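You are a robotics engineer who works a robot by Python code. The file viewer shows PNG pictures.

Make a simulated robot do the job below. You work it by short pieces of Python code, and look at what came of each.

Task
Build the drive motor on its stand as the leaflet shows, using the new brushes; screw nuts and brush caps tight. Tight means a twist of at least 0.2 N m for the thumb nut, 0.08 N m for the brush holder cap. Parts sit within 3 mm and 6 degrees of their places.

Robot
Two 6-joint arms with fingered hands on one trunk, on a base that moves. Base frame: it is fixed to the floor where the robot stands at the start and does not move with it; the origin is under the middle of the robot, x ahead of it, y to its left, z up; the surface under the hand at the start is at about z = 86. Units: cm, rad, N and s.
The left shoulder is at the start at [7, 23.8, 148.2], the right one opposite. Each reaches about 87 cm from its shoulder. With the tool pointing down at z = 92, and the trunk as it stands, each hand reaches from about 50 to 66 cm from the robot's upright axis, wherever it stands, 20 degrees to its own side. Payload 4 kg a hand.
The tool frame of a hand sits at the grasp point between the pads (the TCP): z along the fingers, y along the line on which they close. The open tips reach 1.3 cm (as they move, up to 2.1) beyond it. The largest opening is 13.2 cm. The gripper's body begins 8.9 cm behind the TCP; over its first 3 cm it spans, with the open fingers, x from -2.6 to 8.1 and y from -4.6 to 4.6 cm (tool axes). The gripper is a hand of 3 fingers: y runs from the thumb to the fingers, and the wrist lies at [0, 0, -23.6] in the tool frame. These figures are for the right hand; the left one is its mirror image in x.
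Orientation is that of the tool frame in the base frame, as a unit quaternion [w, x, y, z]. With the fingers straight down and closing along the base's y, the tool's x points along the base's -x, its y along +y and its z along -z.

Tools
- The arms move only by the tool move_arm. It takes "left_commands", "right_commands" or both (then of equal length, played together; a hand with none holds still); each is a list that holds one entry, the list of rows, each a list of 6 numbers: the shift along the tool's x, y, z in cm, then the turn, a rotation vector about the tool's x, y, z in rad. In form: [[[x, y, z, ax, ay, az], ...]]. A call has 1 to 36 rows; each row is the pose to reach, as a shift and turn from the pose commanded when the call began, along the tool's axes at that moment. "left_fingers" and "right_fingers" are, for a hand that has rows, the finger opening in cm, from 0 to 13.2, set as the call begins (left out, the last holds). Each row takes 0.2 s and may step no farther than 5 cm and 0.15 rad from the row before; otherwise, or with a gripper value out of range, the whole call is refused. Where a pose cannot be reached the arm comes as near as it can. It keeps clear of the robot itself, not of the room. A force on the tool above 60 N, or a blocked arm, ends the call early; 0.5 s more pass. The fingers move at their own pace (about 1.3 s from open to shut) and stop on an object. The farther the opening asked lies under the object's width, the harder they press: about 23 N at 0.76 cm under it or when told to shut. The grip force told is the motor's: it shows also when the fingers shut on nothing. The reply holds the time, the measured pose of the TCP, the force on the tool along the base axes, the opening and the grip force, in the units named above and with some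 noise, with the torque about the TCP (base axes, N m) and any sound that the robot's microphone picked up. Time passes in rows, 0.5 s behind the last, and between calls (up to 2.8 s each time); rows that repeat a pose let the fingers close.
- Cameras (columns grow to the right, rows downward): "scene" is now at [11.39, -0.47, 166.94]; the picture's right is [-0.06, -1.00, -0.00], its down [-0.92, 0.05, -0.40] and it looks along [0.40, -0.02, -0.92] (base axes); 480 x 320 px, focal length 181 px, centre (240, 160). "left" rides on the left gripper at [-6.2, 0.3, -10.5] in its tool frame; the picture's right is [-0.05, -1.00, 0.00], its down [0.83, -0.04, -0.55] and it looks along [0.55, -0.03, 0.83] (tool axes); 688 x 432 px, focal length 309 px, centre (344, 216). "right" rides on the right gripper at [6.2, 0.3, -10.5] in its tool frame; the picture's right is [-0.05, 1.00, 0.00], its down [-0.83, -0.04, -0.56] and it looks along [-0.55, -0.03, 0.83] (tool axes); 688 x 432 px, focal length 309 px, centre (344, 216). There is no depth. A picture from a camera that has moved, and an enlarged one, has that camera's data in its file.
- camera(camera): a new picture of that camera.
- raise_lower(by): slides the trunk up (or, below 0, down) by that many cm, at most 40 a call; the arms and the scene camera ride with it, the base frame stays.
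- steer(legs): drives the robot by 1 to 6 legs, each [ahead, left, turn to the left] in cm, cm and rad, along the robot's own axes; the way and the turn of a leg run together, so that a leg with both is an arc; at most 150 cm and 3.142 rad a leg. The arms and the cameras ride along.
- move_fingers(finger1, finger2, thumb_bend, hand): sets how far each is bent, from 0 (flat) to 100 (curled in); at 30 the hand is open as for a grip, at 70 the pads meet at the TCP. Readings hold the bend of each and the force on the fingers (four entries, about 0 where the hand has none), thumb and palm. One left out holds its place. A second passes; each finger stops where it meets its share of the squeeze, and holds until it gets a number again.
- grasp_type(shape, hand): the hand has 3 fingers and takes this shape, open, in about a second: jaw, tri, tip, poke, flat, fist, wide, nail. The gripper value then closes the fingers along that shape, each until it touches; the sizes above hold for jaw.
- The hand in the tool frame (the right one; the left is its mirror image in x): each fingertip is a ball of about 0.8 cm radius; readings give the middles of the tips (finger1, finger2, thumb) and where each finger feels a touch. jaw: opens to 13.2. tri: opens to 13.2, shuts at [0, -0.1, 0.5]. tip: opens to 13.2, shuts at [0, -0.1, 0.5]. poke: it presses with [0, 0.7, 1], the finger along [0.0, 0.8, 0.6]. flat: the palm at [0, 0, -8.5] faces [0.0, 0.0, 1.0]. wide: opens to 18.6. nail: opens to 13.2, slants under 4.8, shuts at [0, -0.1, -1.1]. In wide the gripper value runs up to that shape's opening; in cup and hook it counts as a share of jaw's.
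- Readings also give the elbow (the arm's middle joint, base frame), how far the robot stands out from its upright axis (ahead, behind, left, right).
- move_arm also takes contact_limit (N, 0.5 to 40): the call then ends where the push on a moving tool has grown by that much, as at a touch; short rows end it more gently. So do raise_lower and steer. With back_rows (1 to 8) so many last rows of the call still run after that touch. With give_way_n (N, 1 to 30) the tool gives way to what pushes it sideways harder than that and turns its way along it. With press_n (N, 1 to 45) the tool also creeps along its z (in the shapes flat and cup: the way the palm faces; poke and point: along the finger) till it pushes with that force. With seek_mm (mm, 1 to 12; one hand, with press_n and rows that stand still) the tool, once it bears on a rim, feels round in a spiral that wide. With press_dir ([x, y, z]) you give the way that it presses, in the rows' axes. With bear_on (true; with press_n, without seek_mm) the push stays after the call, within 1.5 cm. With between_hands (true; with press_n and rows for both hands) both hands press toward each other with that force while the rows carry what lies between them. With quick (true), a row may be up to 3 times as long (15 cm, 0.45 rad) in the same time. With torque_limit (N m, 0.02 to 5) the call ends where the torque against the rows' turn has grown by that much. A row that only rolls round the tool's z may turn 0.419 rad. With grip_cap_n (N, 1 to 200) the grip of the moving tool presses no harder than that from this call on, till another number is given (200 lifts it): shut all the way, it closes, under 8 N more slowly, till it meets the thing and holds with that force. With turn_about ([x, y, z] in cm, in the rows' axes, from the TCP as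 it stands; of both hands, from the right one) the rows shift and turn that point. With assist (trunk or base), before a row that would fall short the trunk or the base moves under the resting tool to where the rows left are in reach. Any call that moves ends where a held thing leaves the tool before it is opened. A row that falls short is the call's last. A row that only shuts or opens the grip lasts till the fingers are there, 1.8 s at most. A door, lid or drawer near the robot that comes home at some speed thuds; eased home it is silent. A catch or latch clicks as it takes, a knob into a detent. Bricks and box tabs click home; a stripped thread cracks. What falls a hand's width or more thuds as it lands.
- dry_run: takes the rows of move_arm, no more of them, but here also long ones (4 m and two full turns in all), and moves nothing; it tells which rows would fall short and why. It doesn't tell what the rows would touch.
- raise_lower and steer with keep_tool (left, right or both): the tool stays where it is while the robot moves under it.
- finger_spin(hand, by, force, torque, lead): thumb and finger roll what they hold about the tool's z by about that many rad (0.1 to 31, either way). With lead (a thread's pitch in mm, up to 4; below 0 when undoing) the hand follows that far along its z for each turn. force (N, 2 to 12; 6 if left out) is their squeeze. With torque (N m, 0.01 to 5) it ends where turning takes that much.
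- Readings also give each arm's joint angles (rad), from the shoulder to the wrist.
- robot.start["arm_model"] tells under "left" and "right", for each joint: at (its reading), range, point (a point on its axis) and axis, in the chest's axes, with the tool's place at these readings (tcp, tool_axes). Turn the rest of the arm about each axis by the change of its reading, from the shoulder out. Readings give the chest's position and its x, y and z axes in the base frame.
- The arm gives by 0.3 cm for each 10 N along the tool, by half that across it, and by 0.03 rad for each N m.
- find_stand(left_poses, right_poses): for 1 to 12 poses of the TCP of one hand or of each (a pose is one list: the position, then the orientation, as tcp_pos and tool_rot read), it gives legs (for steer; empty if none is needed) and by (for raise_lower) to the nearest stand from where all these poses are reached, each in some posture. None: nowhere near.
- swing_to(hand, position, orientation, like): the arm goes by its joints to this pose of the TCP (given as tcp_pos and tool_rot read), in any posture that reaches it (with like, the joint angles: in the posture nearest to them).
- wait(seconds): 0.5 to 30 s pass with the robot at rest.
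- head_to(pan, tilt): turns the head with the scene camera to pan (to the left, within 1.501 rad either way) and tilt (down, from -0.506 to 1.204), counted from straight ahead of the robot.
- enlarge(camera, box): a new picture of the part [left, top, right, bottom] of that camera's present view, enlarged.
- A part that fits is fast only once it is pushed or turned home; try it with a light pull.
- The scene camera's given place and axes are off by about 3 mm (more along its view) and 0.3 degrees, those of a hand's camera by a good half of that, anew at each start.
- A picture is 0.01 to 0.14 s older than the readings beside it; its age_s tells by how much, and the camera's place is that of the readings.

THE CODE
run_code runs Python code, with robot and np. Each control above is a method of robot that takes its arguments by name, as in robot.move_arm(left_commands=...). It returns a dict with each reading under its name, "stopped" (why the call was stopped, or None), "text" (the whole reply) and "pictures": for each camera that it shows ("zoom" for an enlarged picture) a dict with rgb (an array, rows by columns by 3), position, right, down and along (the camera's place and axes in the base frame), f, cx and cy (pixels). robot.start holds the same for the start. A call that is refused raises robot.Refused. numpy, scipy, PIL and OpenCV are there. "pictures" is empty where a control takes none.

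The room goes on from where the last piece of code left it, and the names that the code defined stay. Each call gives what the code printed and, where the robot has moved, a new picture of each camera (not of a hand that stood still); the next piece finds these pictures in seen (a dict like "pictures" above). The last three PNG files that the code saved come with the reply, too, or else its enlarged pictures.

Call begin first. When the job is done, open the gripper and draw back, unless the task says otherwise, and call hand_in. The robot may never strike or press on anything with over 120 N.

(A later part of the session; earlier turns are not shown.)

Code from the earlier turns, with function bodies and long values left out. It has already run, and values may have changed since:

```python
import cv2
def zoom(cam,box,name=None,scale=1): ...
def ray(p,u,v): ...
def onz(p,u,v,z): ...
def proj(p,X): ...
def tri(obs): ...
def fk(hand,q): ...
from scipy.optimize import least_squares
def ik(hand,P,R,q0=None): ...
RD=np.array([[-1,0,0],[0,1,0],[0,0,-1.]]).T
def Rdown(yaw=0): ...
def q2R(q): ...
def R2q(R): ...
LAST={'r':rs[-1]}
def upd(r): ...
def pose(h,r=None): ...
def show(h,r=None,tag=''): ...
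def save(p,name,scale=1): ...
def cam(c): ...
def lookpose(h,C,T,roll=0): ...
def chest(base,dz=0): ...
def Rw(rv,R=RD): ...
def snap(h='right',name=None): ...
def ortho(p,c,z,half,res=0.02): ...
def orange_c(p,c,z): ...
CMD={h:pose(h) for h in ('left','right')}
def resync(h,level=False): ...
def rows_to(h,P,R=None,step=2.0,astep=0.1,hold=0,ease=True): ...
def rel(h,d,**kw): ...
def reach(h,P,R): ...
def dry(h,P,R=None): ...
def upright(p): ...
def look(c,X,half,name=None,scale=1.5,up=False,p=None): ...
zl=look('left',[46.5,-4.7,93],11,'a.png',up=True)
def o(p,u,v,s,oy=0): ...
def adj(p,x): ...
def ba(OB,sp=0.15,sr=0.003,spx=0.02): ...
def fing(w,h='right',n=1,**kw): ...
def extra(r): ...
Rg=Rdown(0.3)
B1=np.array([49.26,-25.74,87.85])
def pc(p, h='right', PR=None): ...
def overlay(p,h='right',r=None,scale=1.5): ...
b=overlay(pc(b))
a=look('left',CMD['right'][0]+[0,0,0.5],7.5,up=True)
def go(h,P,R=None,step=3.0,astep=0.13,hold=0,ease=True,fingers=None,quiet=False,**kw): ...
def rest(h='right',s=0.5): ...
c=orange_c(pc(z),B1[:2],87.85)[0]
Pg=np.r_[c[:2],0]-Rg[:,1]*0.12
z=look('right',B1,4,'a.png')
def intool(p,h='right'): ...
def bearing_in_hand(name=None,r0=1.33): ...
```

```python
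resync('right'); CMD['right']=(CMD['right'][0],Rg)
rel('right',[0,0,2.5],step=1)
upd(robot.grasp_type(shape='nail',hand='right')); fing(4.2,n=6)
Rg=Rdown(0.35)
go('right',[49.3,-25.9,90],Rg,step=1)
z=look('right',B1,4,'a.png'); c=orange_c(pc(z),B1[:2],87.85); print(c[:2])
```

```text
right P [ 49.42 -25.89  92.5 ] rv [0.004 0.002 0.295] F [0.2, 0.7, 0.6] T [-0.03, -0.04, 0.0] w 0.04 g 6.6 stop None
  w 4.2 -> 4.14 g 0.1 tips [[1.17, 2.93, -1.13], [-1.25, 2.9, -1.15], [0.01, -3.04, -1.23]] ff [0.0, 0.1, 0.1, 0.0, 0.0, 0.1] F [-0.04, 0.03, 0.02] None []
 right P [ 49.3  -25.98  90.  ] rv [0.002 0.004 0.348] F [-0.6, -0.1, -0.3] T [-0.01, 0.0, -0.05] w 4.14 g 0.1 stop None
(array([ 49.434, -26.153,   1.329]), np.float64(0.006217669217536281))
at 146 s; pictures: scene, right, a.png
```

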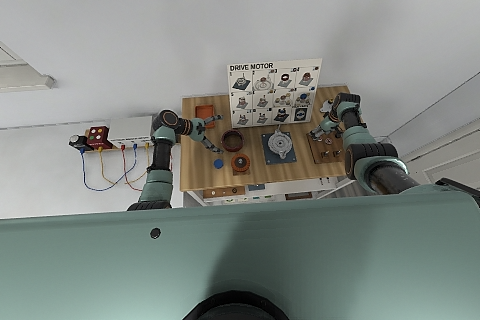

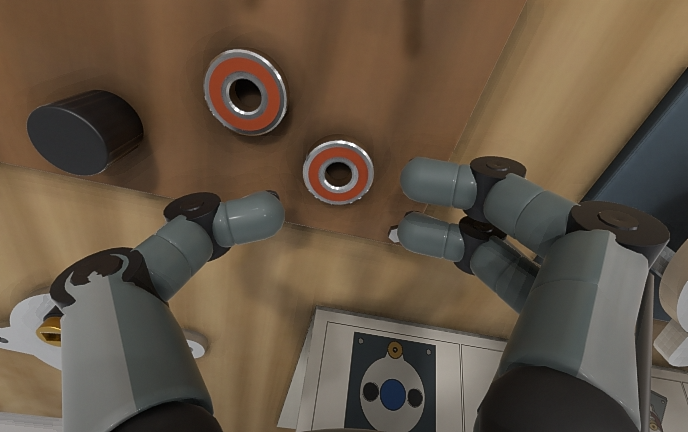

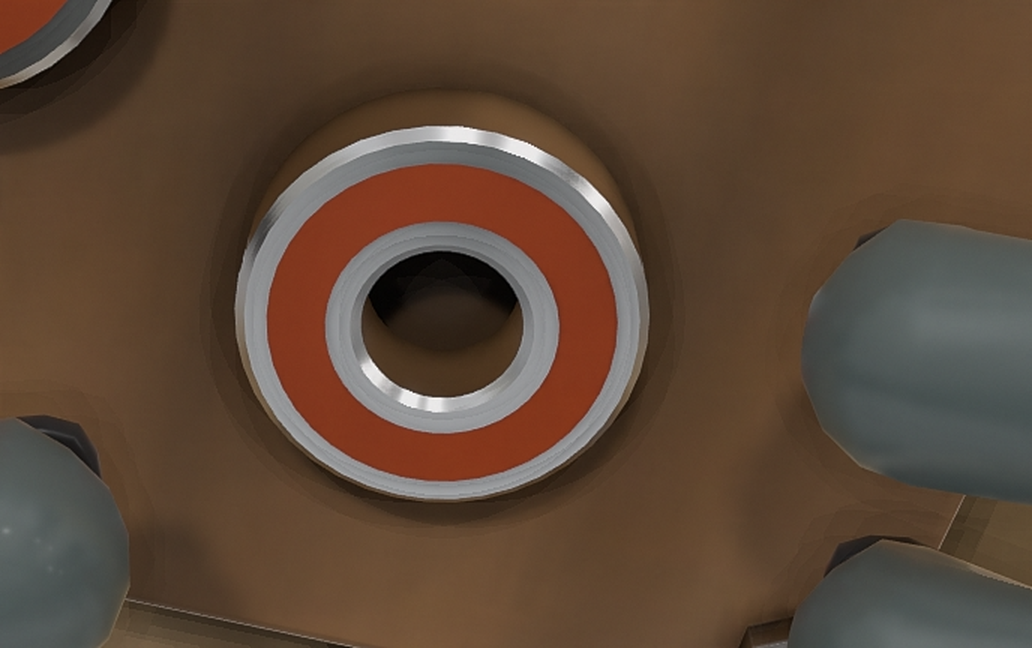

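```python
Pg=np.r_[c[0][:2],0]-Rg[:,1]*0.02
print(dry('right',[Pg[0],Pg[1],86.2],Rg))
go('right',[Pg[0],Pg[1],88.2],Rg,step=1)
r=go('right',[Pg[0],Pg[1],86.1],Rg,step=0.1,ease=False,contact_limit=3)
rest()
z=look('right',B1,4,'a.png'); print(orange_c(pc(z),B1[:2],87.85)[0],CMD['right'][0])
```

```text
right hand would fall short: row 1 (row 1: the arm is stretched; short by 0.9 cm and 0.0 rad; the last pose is in reach with the trunk moved by -10.0 cm; with assist the robot looks for a place from which the rows are in reach)
right fingertips at the last pose, as now bent (base frame): [[47.3, -23.9, 87.4], [49.6, -23.1, 87.4], [50.5, -29.1, 87.5]]
False
 right P [ 49.57 -26.17  88.28] rv [0.006 0.004 0.344] F [0.4, 0.2, 0.2] T [-0.02, 0.02, 0.0] w 4.14 g 0.0 stop None
 right P [ 49.32 -26.09  87.09] rv [0.004 0.002 0.346] F [0.6, 0.1, -0.2] T [-0.02, 0.02, 0.02] w 4.14 g 0.1 stop None
    ['right hand out of reach, approached as far as the arm can: row 13 (row 13: the arm is stretched; short by 0.3 cm and 0.0 rad)']
rest right P [ 49.32 -25.98  87.18] rv [0.006 0.002 0.346] F [-0.11, 0.1, 0.51] T [0.02, -0.01, 0.01] w 4.14 g 0.0 stop None
    tips [[1.17, 2.93, -1.13], [-1.25, 2.9, -1.15], [0.01, -3.04, -1.23]] ff [0.0, 0.0, 0.1, 0.0, 0.0, 0.0] []
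[ 49.284 -26.322   1.323] [ 49.32 -26.09  87.09]
at 150 s; pictures: scene, right, a.png
```

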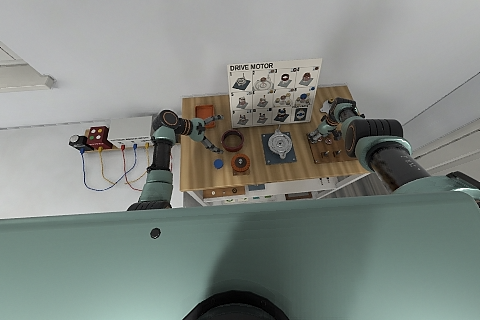

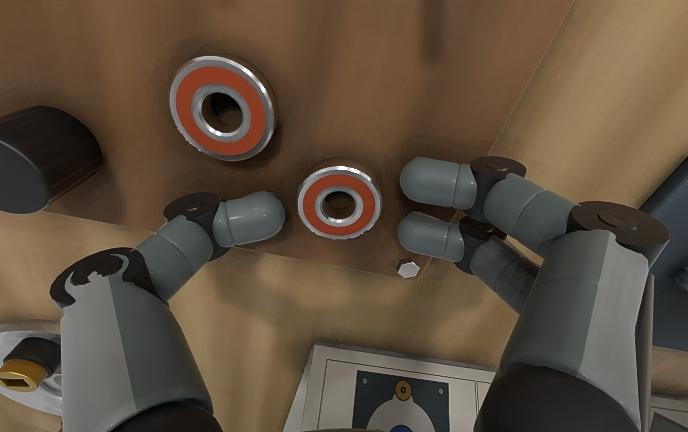

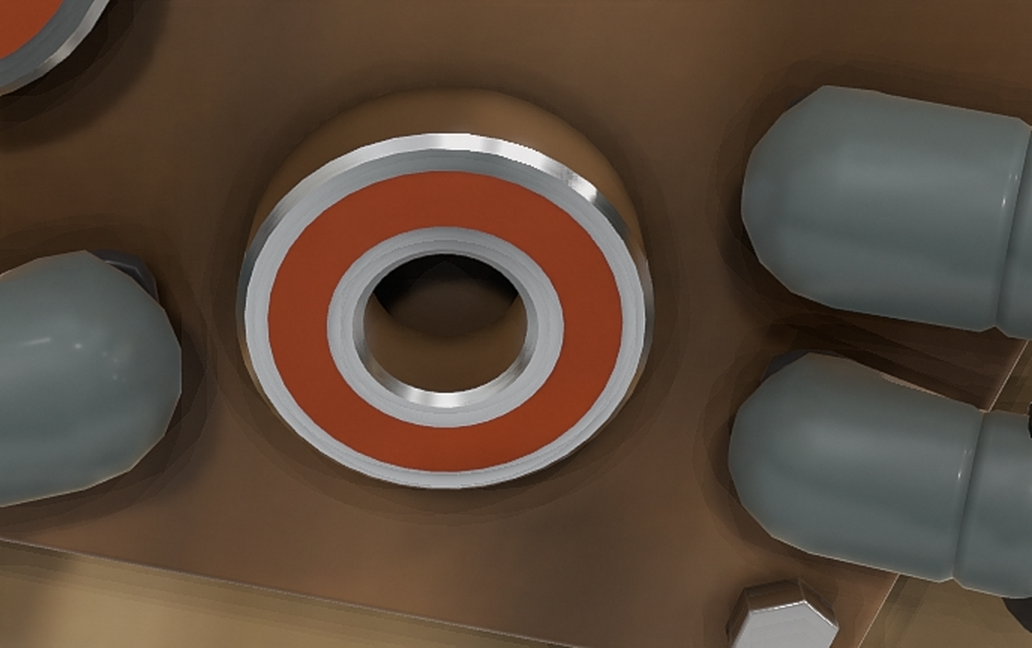

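```python
rel('right',[0,0,9],step=2)
def trunk(by,keep='left'):
    c0=np.array(LAST['r']['chest position'])
    kw={'keep_tool':keep} if keep else {}
    r=upd(robot.raise_lower(by=by,**kw)); ex=extra(r)
    r=upd(robot.wait(seconds=0.5))
    print('trunk',r['trunk travel left (down, up)'],r['chest position'],ex)
    for h in ('left','right'):
        exp=CMD[h][0]+(0 if keep in (h,'both') else np.array([0,0,by]))
        print('  ',h,'exp',exp,'read',pose(h)[0])
        CMD[h]=(exp if np.linalg.norm(exp-pose(h)[0])<0.45 else pose(h)[0],CMD[h][1])
trunk(-6)
go('right',[49.35,-26.15,89],Rg,step=1)
z=look('right',B1,4); c=orange_c(pc(z),B1[:2],87.85); print(c[:2])
print(dry('right',[Pg[0],Pg[1],86.0],Rg))
```

```text
right P [ 49.18 -25.96  96.41] rv [0.    0.002 0.344] F [-0.3, 0.1, 0.5] T [0.03, 0.03, 0.02] w 4.14 g 0.0 stop None
trunk [-86.7, 7.3] [-5.58, 17.11, 142.16] []
   left exp [46.885 22.712 99.812] read [46.94 22.59 99.83]
   right exp [ 49.32 -26.09  90.09] read [ 49.23 -26.12  90.26]
 right P [ 49.32 -26.07  89.24] rv [0.004 0.002 0.346] F [0.5, -0.5, 0.9] T [0.03, 0.03, 0.03] w 4.14 g 0.1 stop None
(array([ 49.319, -26.373,   1.307]), np.float64(0.006525752508363125))
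True
at 155 s; pictures: scene, right, 363_zoom.png
```

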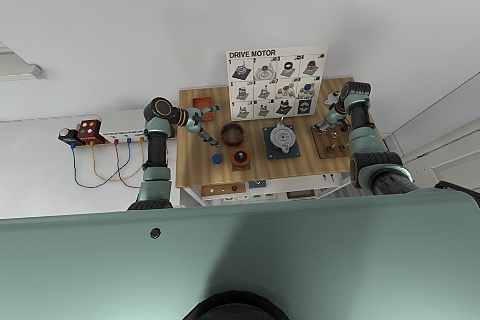

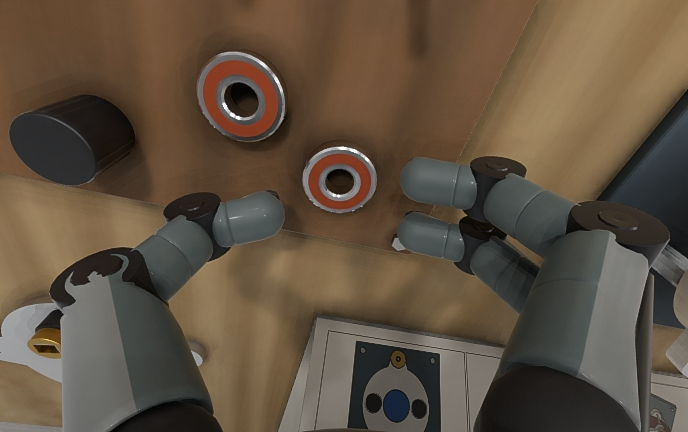

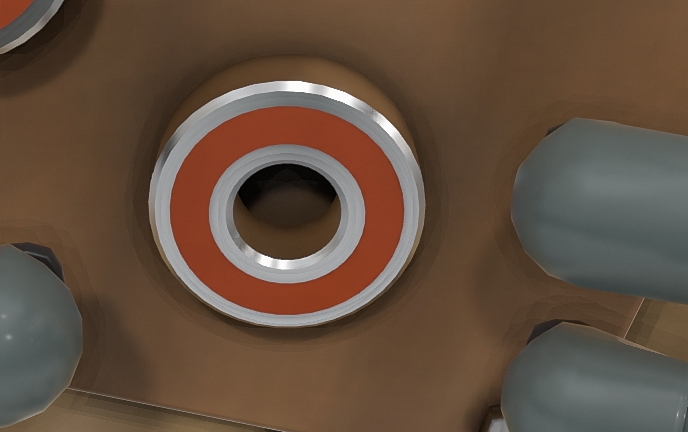

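```python
CMD['right'][0][2]+=0.2
c=orange_c(pc(z),B1[:2],87.85); print(c[:2])
Pg=np.r_[c[0][:2],0]-Rg[:,1]*0.02
go('right',[Pg[0],Pg[1],87.6],Rg,step=1)
r=go('right',[Pg[0],Pg[1],86.0],Rg,step=0.1,ease=False,contact_limit=3)
rest()
def bearing_in_hand(name=None,r0=1.33,zz=1.2):
    z=look('right',CMD['right'][0]+[0,0,zz],4,name)
    q=intool(z)
    for it in range(3):
        c=orange_c(q,[0,0.0],zz)[0]; d=(10.5-zz)*r0/c[2]; zz=10.5-d
    return np.array([c[0],c[1],zz])
print(bearing_in_hand())
if 86.3<CMD['right'][0][2]<86.95:
    fing(0,n=8,grip_cap_n=6,press_n=2)
    rest()
    print(bearing_in_hand('a.png'))
```

```text
(array([ 49.42 , -26.346,   1.329]), np.float64(0.006371502460275985))
 right P [ 49.36 -26.3   87.64] rv [0.004 0.004 0.344] F [0.1, 0.4, -0.5] T [0.0, -0.03, 0.02] w 4.14 g 0.1 stop None
 right P [ 49.3  -26.29  87.06] rv [0.006 0.002 0.344] F [0.4, 0.6, 2.6] T [0.06, 0.01, -0.02] w 4.13 g 0.1 stop stopped in row 11 (right hand): the force on the tool changed by as much as was asked; the commanded pose now lies on the row's line, as far along as the tool got
rest right P [ 49.27 -26.29  87.06] rv [0.004 0.004 0.344] F [0.98, 0.26, 1.77] T [0.02, 0.01, -0.02] w 4.13 g 0.2 stop None
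    tips [[1.17, 2.93, -1.13], [-1.25, 2.9, -1.15], [-0.01, -3.07, -1.16]] ff [1.0, 0.9, 0.0, 0.0, 0.1, 0.1] []
[0.158 0.019 0.802]
at 159 s; pictures: scene, right, 370_zoom.png
```

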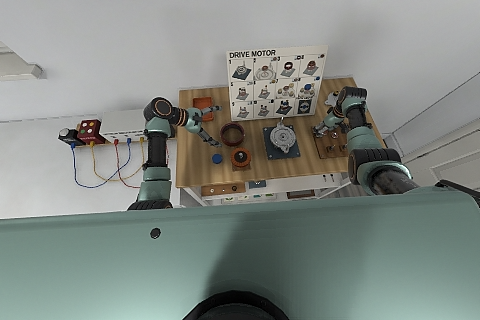

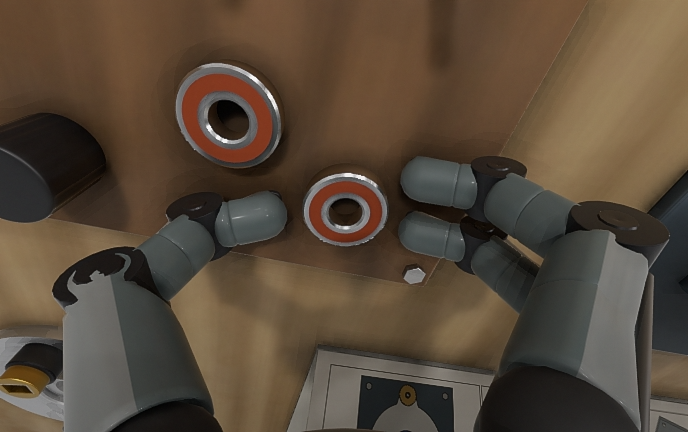

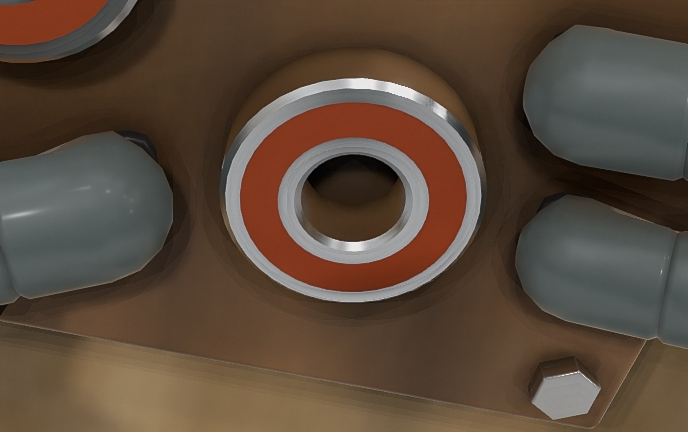

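```python
def ony(p,u,v,y):
    o_,d=ray(p,u,v); return o_+d*(y-o_[1])/d[1]
print('b1 top',ony(zl,426/1.5,314/1.5,-25.74),'b1 L/R',ony(zl,377/1.5,316/1.5,-25.74),ony(zl,475/1.5,316/1.5,-25.74))
print('b2 top',ony(zl,492/1.5,279/1.5,-30.7),'b2 front bottom',ony(zl,492/1.5,316/1.5,-29.1),'b2 front top',ony(zl,492/1.5,290/1.5,-29.1))
print('cap top',ony(zl,409/1.5,205/1.5,-36.4),'cap front bottom',ony(zl,409/1.5,277/1.5,-35.1))
a=look('left',[48,-28,88.5],6,up=True); save(overlay(a),'a.png')
```

```text
b1 top [ 49.328 -25.74   87.984] b1 L/R [ 50.93  -25.74   87.919] [ 47.728 -25.74   87.914]
b2 top [ 47.201 -30.7    88.017] b2 front bottom [ 47.194 -29.1    87.074] b2 front top [ 47.191 -29.1    87.995]
cap top [ 50.375 -36.4    89.592] cap front bottom [ 50.347 -35.1    87.09 ]
at 159 s; pictures: a.png
```

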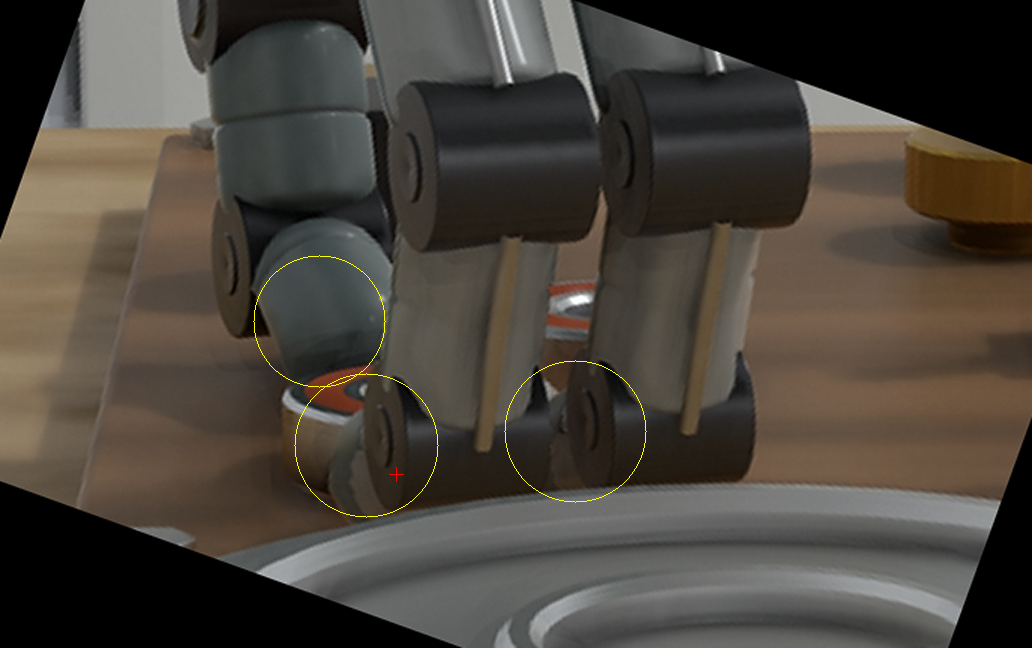

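```python
r=upd(robot.move_arm(right_commands=[[[0]*6]*5],press_n=3)); show('right'); print(r['right_fingertips'],r['right_finger forces'],extra(r))
print(bearing_in_hand())
r=fing(0,n=8,grip_cap_n=5,press_n=3)
rest()
print(bearing_in_hand('a.png'))
print([l for l in r['text'].split('\n') if 'touch' in l])
CMD['right'][0][2]=pose('right')[0][2]
a=look('left',[48,-28,88.5],6,up=True); save(overlay(a),'b.png')
```

```text
right P [ 49.17 -26.28  86.92] rv [0.006 0.004 0.344] F [0.82, -0.08, 2.65] T [0.11, 0.03, -0.01] w 4.13 g 0.0 stop None
[[1.17, 2.93, -1.13], [-1.25, 2.9, -1.15], [-0.01, -3.07, -1.16]] [1.7, 2.3, 0.0, 0.0, 0.0, 0.1] []
[ 0.199 -0.03   0.806]
  w 0 -> 2.44 g 4.6 tips [[1.22, 1.86, -1.12], [-1.18, 1.94, -1.13], [0.0, -2.18, -1.18]] ff [2.7, 3.5, 0.0, 0.0, 5.9, 0.1] F [-0.24, 0.19, 2.47] None []
rest right P [ 49.29 -26.31  86.84] rv [0.002 0.002 0.346] F [-0.36, -0.09, 2.63] T [-0.01, -0.04, 0.0] w 2.44 g 5.1 stop None
    tips [[1.22, 1.86, -1.12], [-1.18, 1.94, -1.13], [0.0, -2.18, -1.18]] ff [2.6, 3.5, 0.1, 0.1, 5.9, 0.0] []
[ 1.089 -0.251 -0.743]
['right_touch: [[0.81, 1.44, -0.77], [-0.9, 1.4, -0.97], [-0.07, -1.82, -0.98]]']
at 163 s; pictures: scene, right, a.png, b.png
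```

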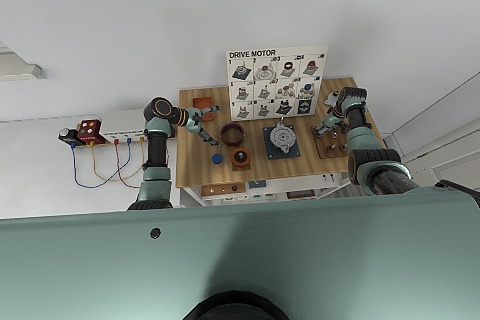

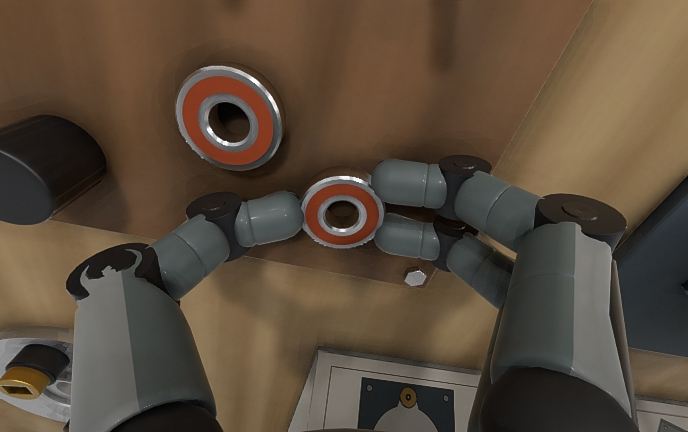

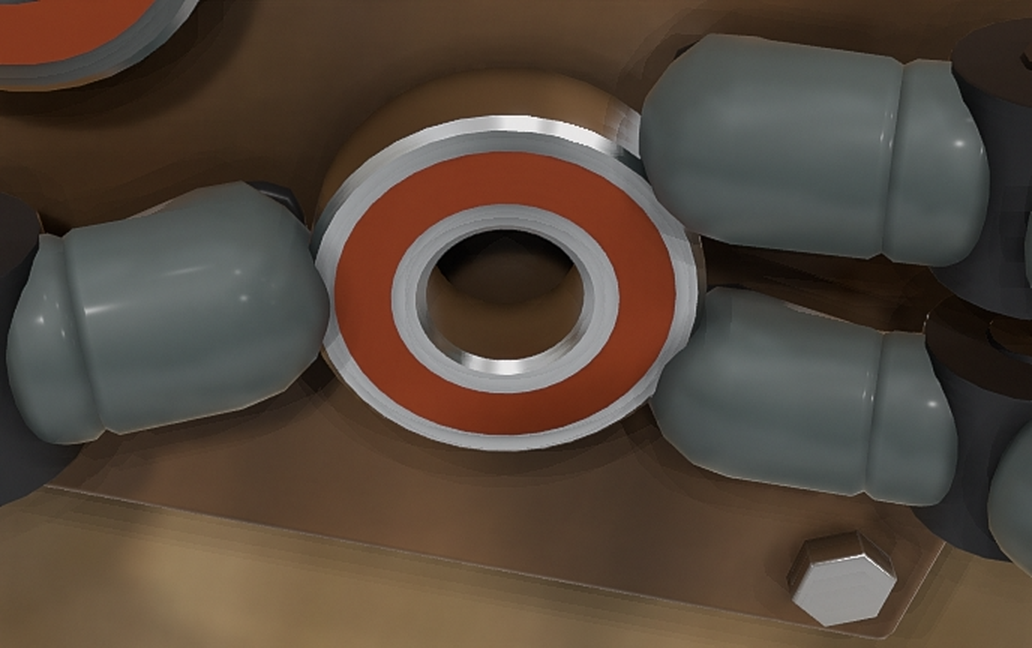

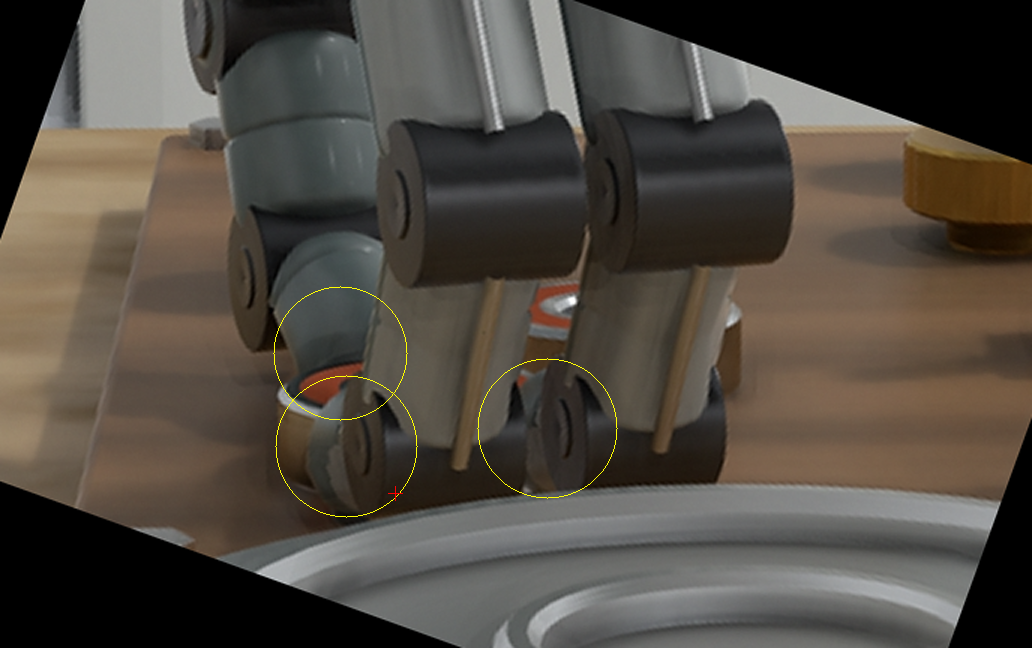

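```python
def orange_c(p,c,z,th=0.29):
    im,X,Y=ortho(p,c,z,2.2,0.015)
    f=im.astype(float); s=(f[...,0]-f[...,1])/(f.sum(-1)+1)
    m=((s>th)&(f[...,0]>70)).astype(np.uint8)
    n,lab,st,cen=cv2.connectedComponentsWithStats(m)
    if n<2: return None
    k=1+np.argmax(st[1:,4])
    cs,_=cv2.findContours((lab==k).astype(np.uint8),cv2.RETR_EXTERNAL,cv2.CHAIN_APPROX_NONE)
    cc=cv2.convexHull(max(cs,key=len))[:,0]
    xy=np.c_[X[cc[:,1],cc[:,0]],Y[cc[:,1],cc[:,0]]]
    s=least_squares(lambda t:np.hypot(*(xy-t[:2]).T)-t[2],np.r_[xy.mean(0),1.3],loss='cauchy',f_scale=0.02)
    return s.x,np.std(s.fun),im
def touch(r,h='right'): return r.get(h+'_touch')
print(bearing_in_hand(zz=0.9))
r=rel('right',[0,0,1.6],step=0.4,ease=False)
r=rest(); print(touch(r))
print(bearing_in_hand('a.png',zz=0.9))
a=look('left',[48.5,-27,89],6,up=True); save(overlay(a),'b.png')
```

```text
[ 0.069 -0.095  1.129]
 right P [ 49.31 -26.42  88.4 ] rv [0.004 0.002 0.346] F [-0.3, -0.6, -0.1] T [0.0, -0.01, -0.01] w 2.42 g 4.9 stop None
rest right P [ 49.29 -26.43  88.37] rv [0.006 0.002 0.342] F [0.08, 0.17, -0.35] T [-0.01, 0.03, -0.01] w 2.42 g 4.8 stop None
    tips [[1.22, 1.86, -1.12], [-1.18, 1.94, -1.13], [0.0, -2.18, -1.18]] ff [2.0, 2.4, 0.0, 0.0, 4.3, 0.0] []
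[[0.64, 1.3, -1.0], [-0.8, 1.35, -0.96], [-0.12, -1.58, -1.2]]
[ 0.071 -0.095  1.121]
at 165 s; pictures: scene, right, a.png, b.png
```

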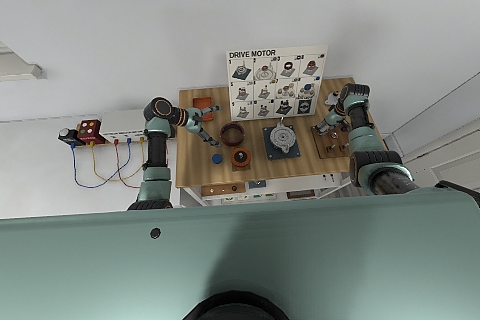

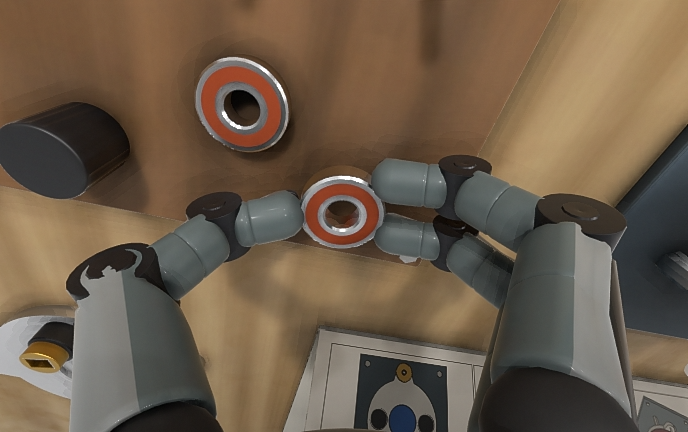

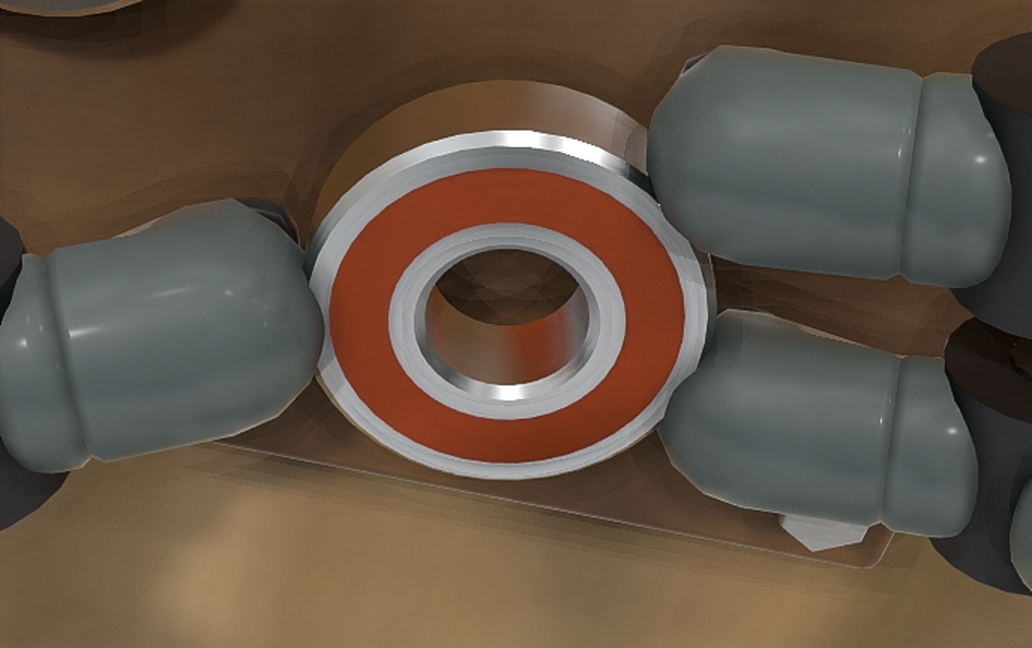

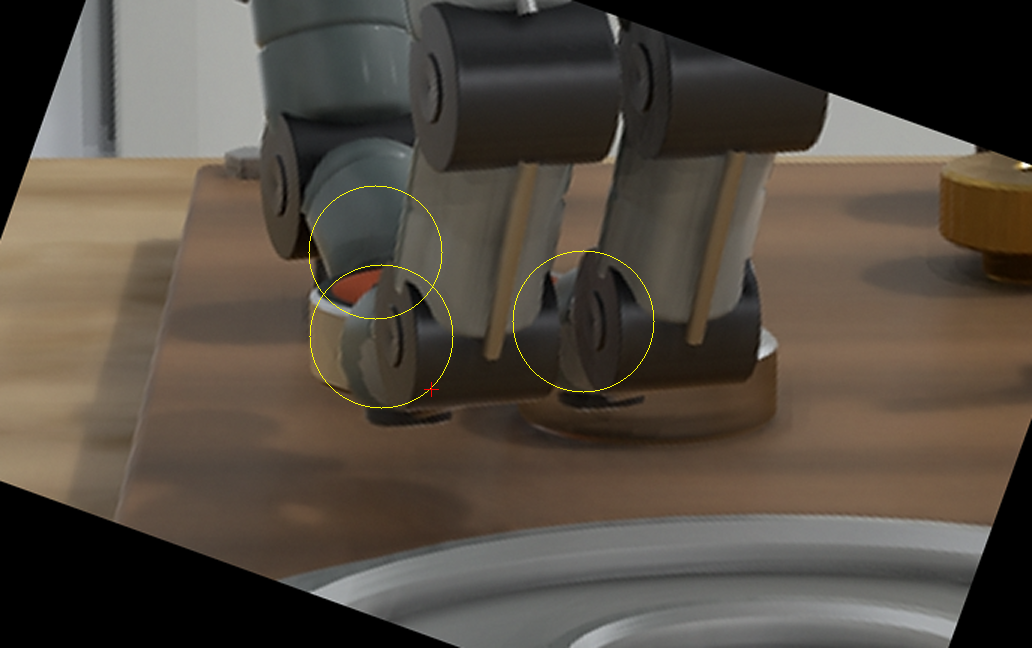

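```python
rel('right',[0,0,5],step=1.5)
trunk(6)
ST=np.array([45.92,-5.42,90.72]); SY=0.0395
Rb=Rdown(-0.8)
go('right',[47,-14,100],Rb,step=2,astep=0.1)
go('right',[ST[0],ST[1],99],Rb,step=2)
go('right',[ST[0],ST[1],94],Rb,step=1.5)
rest()
print(bearing_in_hand(zz=1.1))
a=look('left',[ST[0],ST[1],93],7,'a.png',up=True)
z=look('right',ST,7.5,'b.png')
im,X,Y=ortho(pc(z),ST[:2],91.1,6,0.0125); save(im,'c.png')
```

```text
right P [ 49.27 -26.23  93.32] rv [0.006 0.002 0.342] F [-0.9, 0.7, -0.4] T [-0.02, 0.01, 0.02] w 2.42 g 5.0 stop None
trunk [-92.7, 1.3] [-5.65, 17.12, 147.81] []
   left exp [46.885 22.712 99.812] read [47.   22.63 99.58]
   right exp [ 49.427 -26.365  99.44 ] read [ 49.25 -26.33  99.37]
 right P [ 47.06 -13.97  99.91] rv [ 0.002  0.004 -0.801] F [-0.9, -0.1, -1.3] T [0.03, 0.01, 0.01] w 2.42 g 5.0 stop None
 right P [45.94 -5.22 98.95] rv [ 0.002  0.004 -0.801] F [-0.1, 0.3, -0.5] T [-0.02, 0.03, 0.02] w 2.42 g 5.0 stop None
 right P [45.98 -5.4  94.  ] rv [ 0.002  0.004 -0.801] F [0.4, 0.3, 0.0] T [0.01, 0.0, -0.01] w 2.42 g 5.5 stop None
rest right P [45.98 -5.41 94.  ] rv [ 0.002  0.004 -0.801] F [-0.09, -0.09, -0.22] T [-0.01, 0.02, 0.0] w 2.42 g 4.6 stop None
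    tips [[1.22, 1.86, -1.12], [-1.18, 1.94, -1.13], [0.0, -2.18, -1.18]] ff [2.0, 2.7, 0.0, 0.1, 4.1, 0.0] []
[ 0.092 -0.092  1.084]
at 176 s; pictures: scene, right, a.png, b.png, c.png
```

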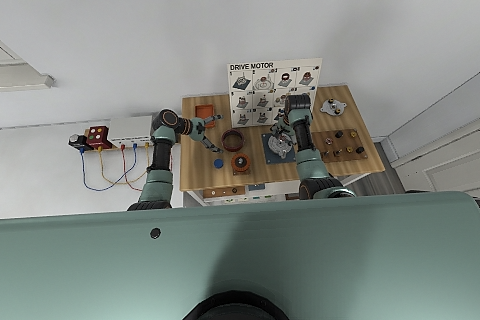

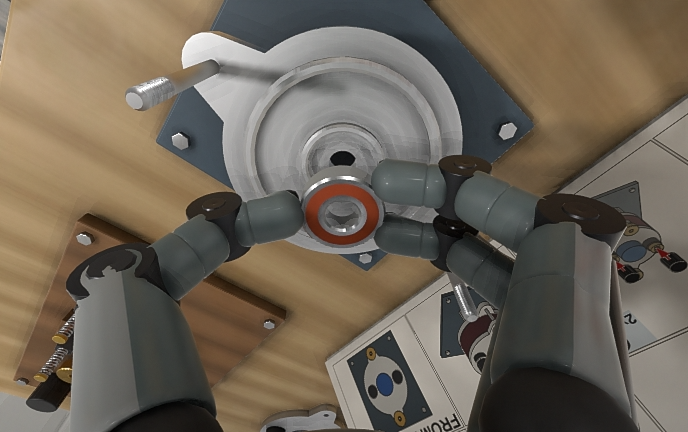

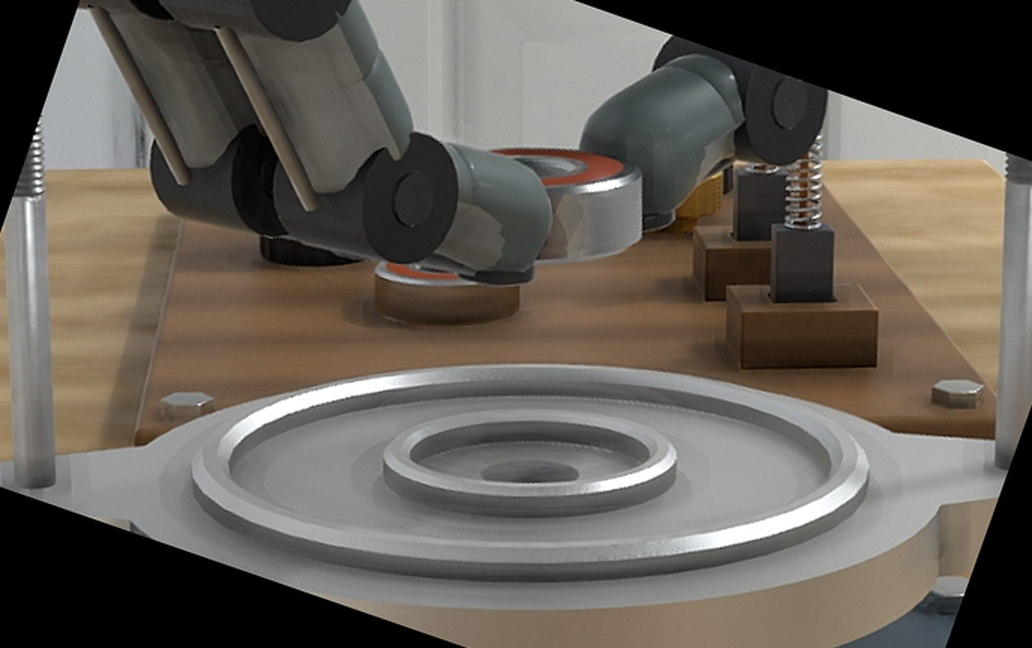

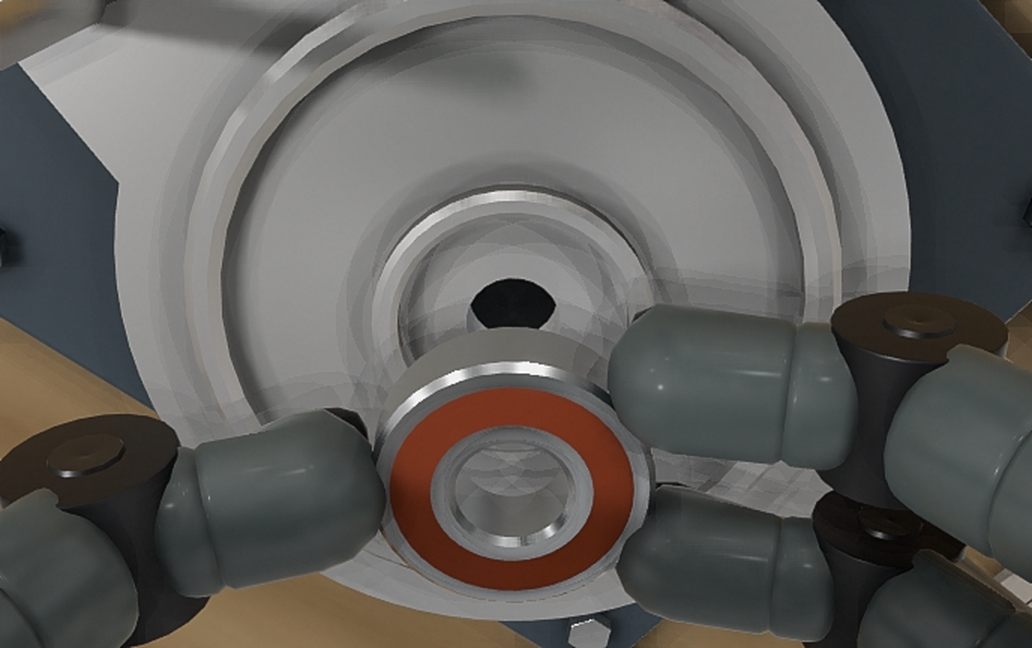

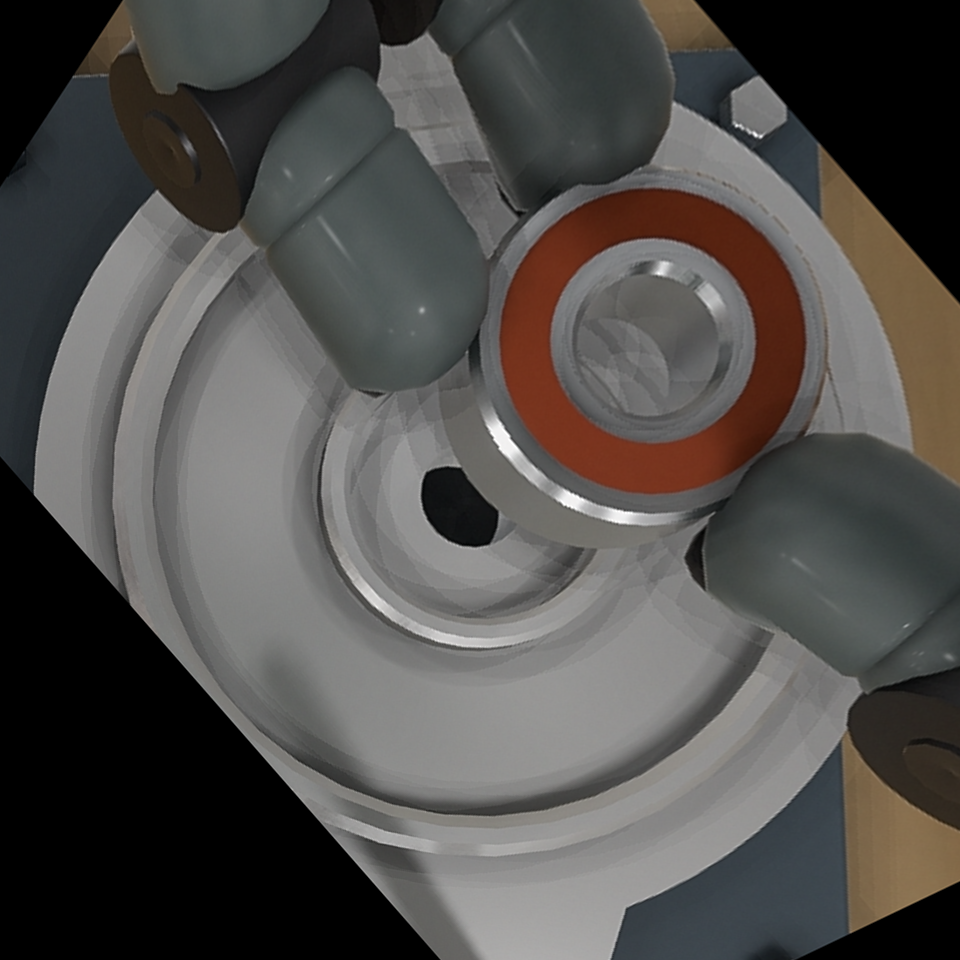

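```python
def samp(p,X,chan=None):
    uv=proj(p,X)-0.5
    g=p['rgb'].astype(np.float32); g=g.mean(-1) if chan is None else chan(g).astype(np.float32)
    g=cv2.GaussianBlur(g,(0,0),0.8)
    H,W=g.shape
    v=cv2.remap(g,uv[...,0].astype(np.float32),uv[...,1].astype(np.float32),cv2.INTER_LINEAR)
    ok=(uv[...,0]>1)&(uv[...,0]<W-2)&(uv[...,1]>1)&(uv[...,1]<H-2)
    return v,ok
def edgefit(p,c,z,r,w=0.2,sign=0,sect=((0,360),),fixr=False,chan=None,gmin=8,n=240):
    c=np.array(c[:2],float)
    for it in range(3):
        th=np.concatenate([np.radians(np.arange(a,b,360/n)) for a,b in sect])
        ww=w if it==0 else max(w/2.5,0.05)
        rr=np.arange(r-ww,r+ww,0.004)
        X=np.stack([c[0]+np.cos(th)[:,None]*rr,c[1]+np.sin(th)[:,None]*rr,np.full((len(th),len(rr)),z)],-1)
        v,ok=samp(p,X,chan)
        k=5; g=v[:,2*k:]-v[:,:-2*k]; g=np.abs(g) if sign==0 else sign*g
        j=g.argmax(1); gm=g.max(1)
        good=ok.all(1)&(gm>gmin)&(j>0)&(j<g.shape[1]-1)
        pts=X[np.arange(len(th)),j+k][good]
        if len(pts)<8: return None
        best=None;rng=np.random.default_rng(0)
        def fit(t0,P):
            f=(lambda t:np.hypot(*(P[:,:2]-t[:2]).T)-(r if fixr else t[2]))
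            return least_squares(f,t0,loss='cauchy',f_scale=0.015)
        for tr in range(6 if it==0 else 1):
            t0=np.r_[c,r]+(rng.normal(0,ww/2,3) if tr else 0)
            s=fit(t0[:2] if fixr else t0,pts)
            if best is None or s.cost<best.cost: best=s
        c=best.x[:2]
        if not fixr: r=best.x[2]
    inl=np.abs(best.fun)<0.03
    return dict(c=c,r=r,z=z,n=int(inl.sum()),N=len(pts),sd=float(best.fun[inl].std()),pts=pts,inl=inl)
def draw(p,fits=(),circles=(),pts=(),scale=1.5):
    im=cv2.resize(p['rgb'],None,fx=scale,fy=scale,interpolation=cv2.INTER_CUBIC)
    for f in fits:
        if f is None: continue
        for X,i in zip(f['pts'],f['inl']):
            u=proj(p,X)*scale; cv2.circle(im,(int(u[0]),int(u[1])),1,(0,255,0) if i else (255,0,0),-1)
    for c,z_,r in circles:
        th=np.linspace(0,2*np.pi,90)
        for u in proj(p,np.c_[c[0]+r*np.cos(th),c[1]+r*np.sin(th),np.full(90,z_)])*scale: cv2.circle(im,(int(u[0]),int(u[1])),1,(0,255,255),-1)
    for X in pts:
        u=proj(p,X)*scale; cv2.drawMarker(im,(int(u[0]),int(u[1])),(255,0,255),cv2.MARKER_CROSS,13,1)
    return im
def pf(f,t=''): print(t,None if f is None else (f['c'],round(f['r'],3),f['z'],f['n'],f['N'],round(f['sd'],3)))
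rel('right',[-0.125,0.13,-1.8],step=0.7)
z=look('right',ST+[0,0,0.5],7.8); q=pc(z)
f1=edgefit(q,[45.8,-5.42],90.72,5.3,0.3,-1,((40,150),(205,300))); pf(f1,'disc')
red=lambda g:(g[...,0]-g[...,1])/(g.sum(-1)+1)*400
bz=CMD['right'][0][2]+1.1
f2=edgefit(q,[45.8,-5.42],bz,1.33,0.2,-1,chan=red); pf(f2,'bearing')
save(draw(q,[f1,f2],[(f1['c'],91.05,2.0),(f1['c'],91.05,4.5)]),'b.png')
a=look('left',[ST[0],ST[1],92],6,'a.png',up=True)
```

```text
right P [45.84 -5.26 92.16] rv [ 0.002  0.004 -0.801] F [-1.4, 0.2, 0.4] T [-0.02, -0.02, -0.01] w 2.42 g 4.5 stop None
disc (array([46.016, -5.14 ]), np.float64(5.226), 90.72, 41, 47, 0.011)
bearing (array([45.784, -5.413]), np.float64(1.336), np.float64(93.3), 240, 240, 0.004)
at 178 s; pictures: scene, right, b.png, a.png
```

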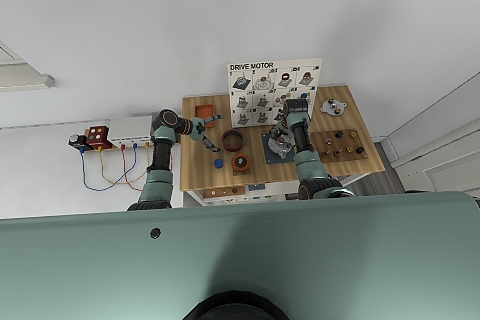

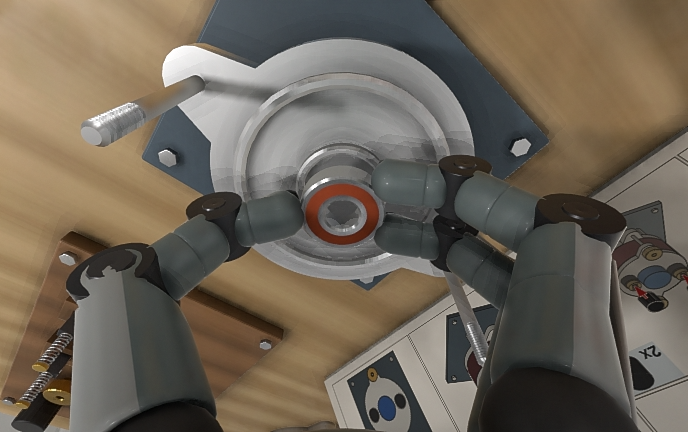

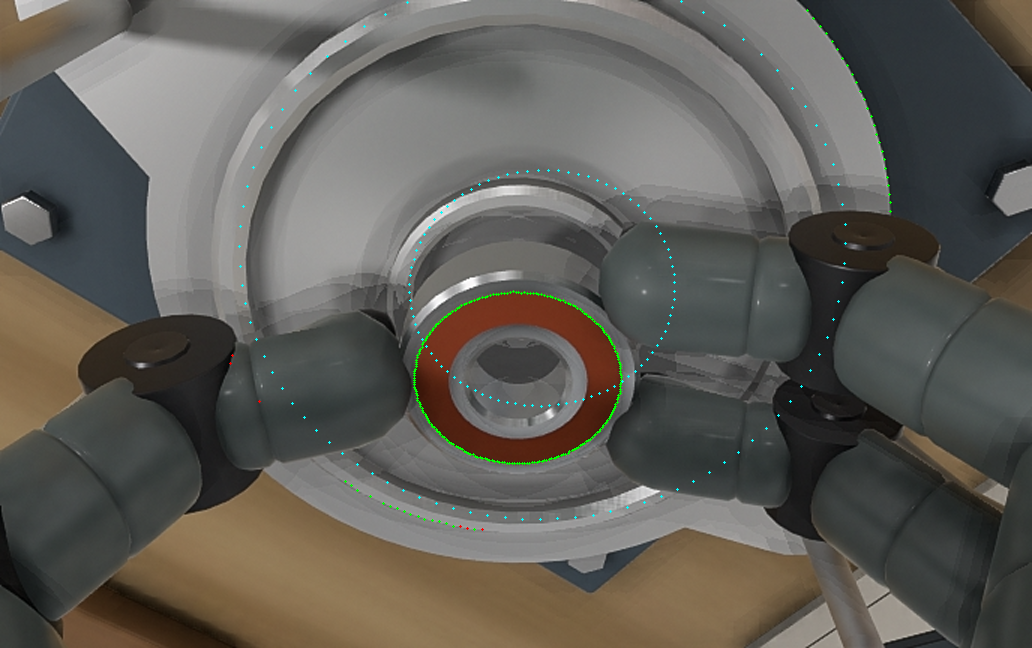

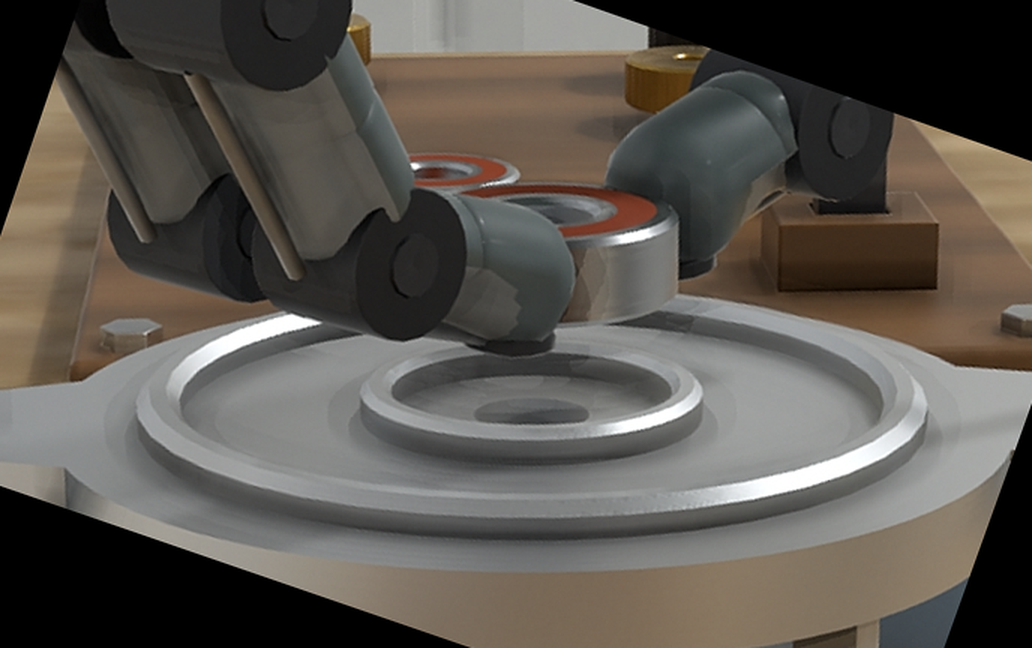

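```python
def cross2(pa,ca,pb,cb):
    A=np.zeros((2,2));b=np.zeros(2)
    for p,c in ((pa,ca),(pb,cb)):
        o_=p['position'][:2];d=np.array(c[:2])-o_;d/=np.linalg.norm(d);n=np.array([-d[1],d[0]])
        A+=np.outer(n,n);b+=n*(n@o_)
    return np.linalg.solve(A,b)
def meas_bearing(zb,zs=90.72,show_=True):
    z=look('right',ST+[0,0,0.5],9); q=pc(z)
    f1=edgefit(q,ST,zs,5.55,0.25,-1,((45,125),(205,330))); pf(f1,'disc')
    f2=edgefit(q,CMD['right'][0],zb,1.33,0.25,-1,chan=red); pf(f2,'bearing')
    a=look('left',[ST[0],ST[1],91.5],6.5,up=True)
    return q,f1,f2,a
q,f1,f2,a=meas_bearing(93.3)
save(draw(q,[f1,f2],[(f1['c'],91.05,2.0),(f1['c'],91.05,4.6)]),'b.png')
g2=edgefit(a,[45.85,-5.4],93.3,1.33,0.3,-1,chan=red,fixr=True); pf(g2,'L bearing')
save(draw(a,[g2],[(ST,91.0,2.0),(ST,91.0,4.6),(ST,90.72,5.55)]),'a.png')
```

```text
disc (array([45.926, -5.572]), np.float64(5.661), 90.72, 91, 91, 0.008)
bearing (array([45.784, -5.412]), np.float64(1.336), 93.3, 240, 240, 0.004)
L bearing (array([45.574, -5.72 ]), 1.33, 93.3, 60, 145, 0.014)
at 178 s; pictures: b.png, a.png
```

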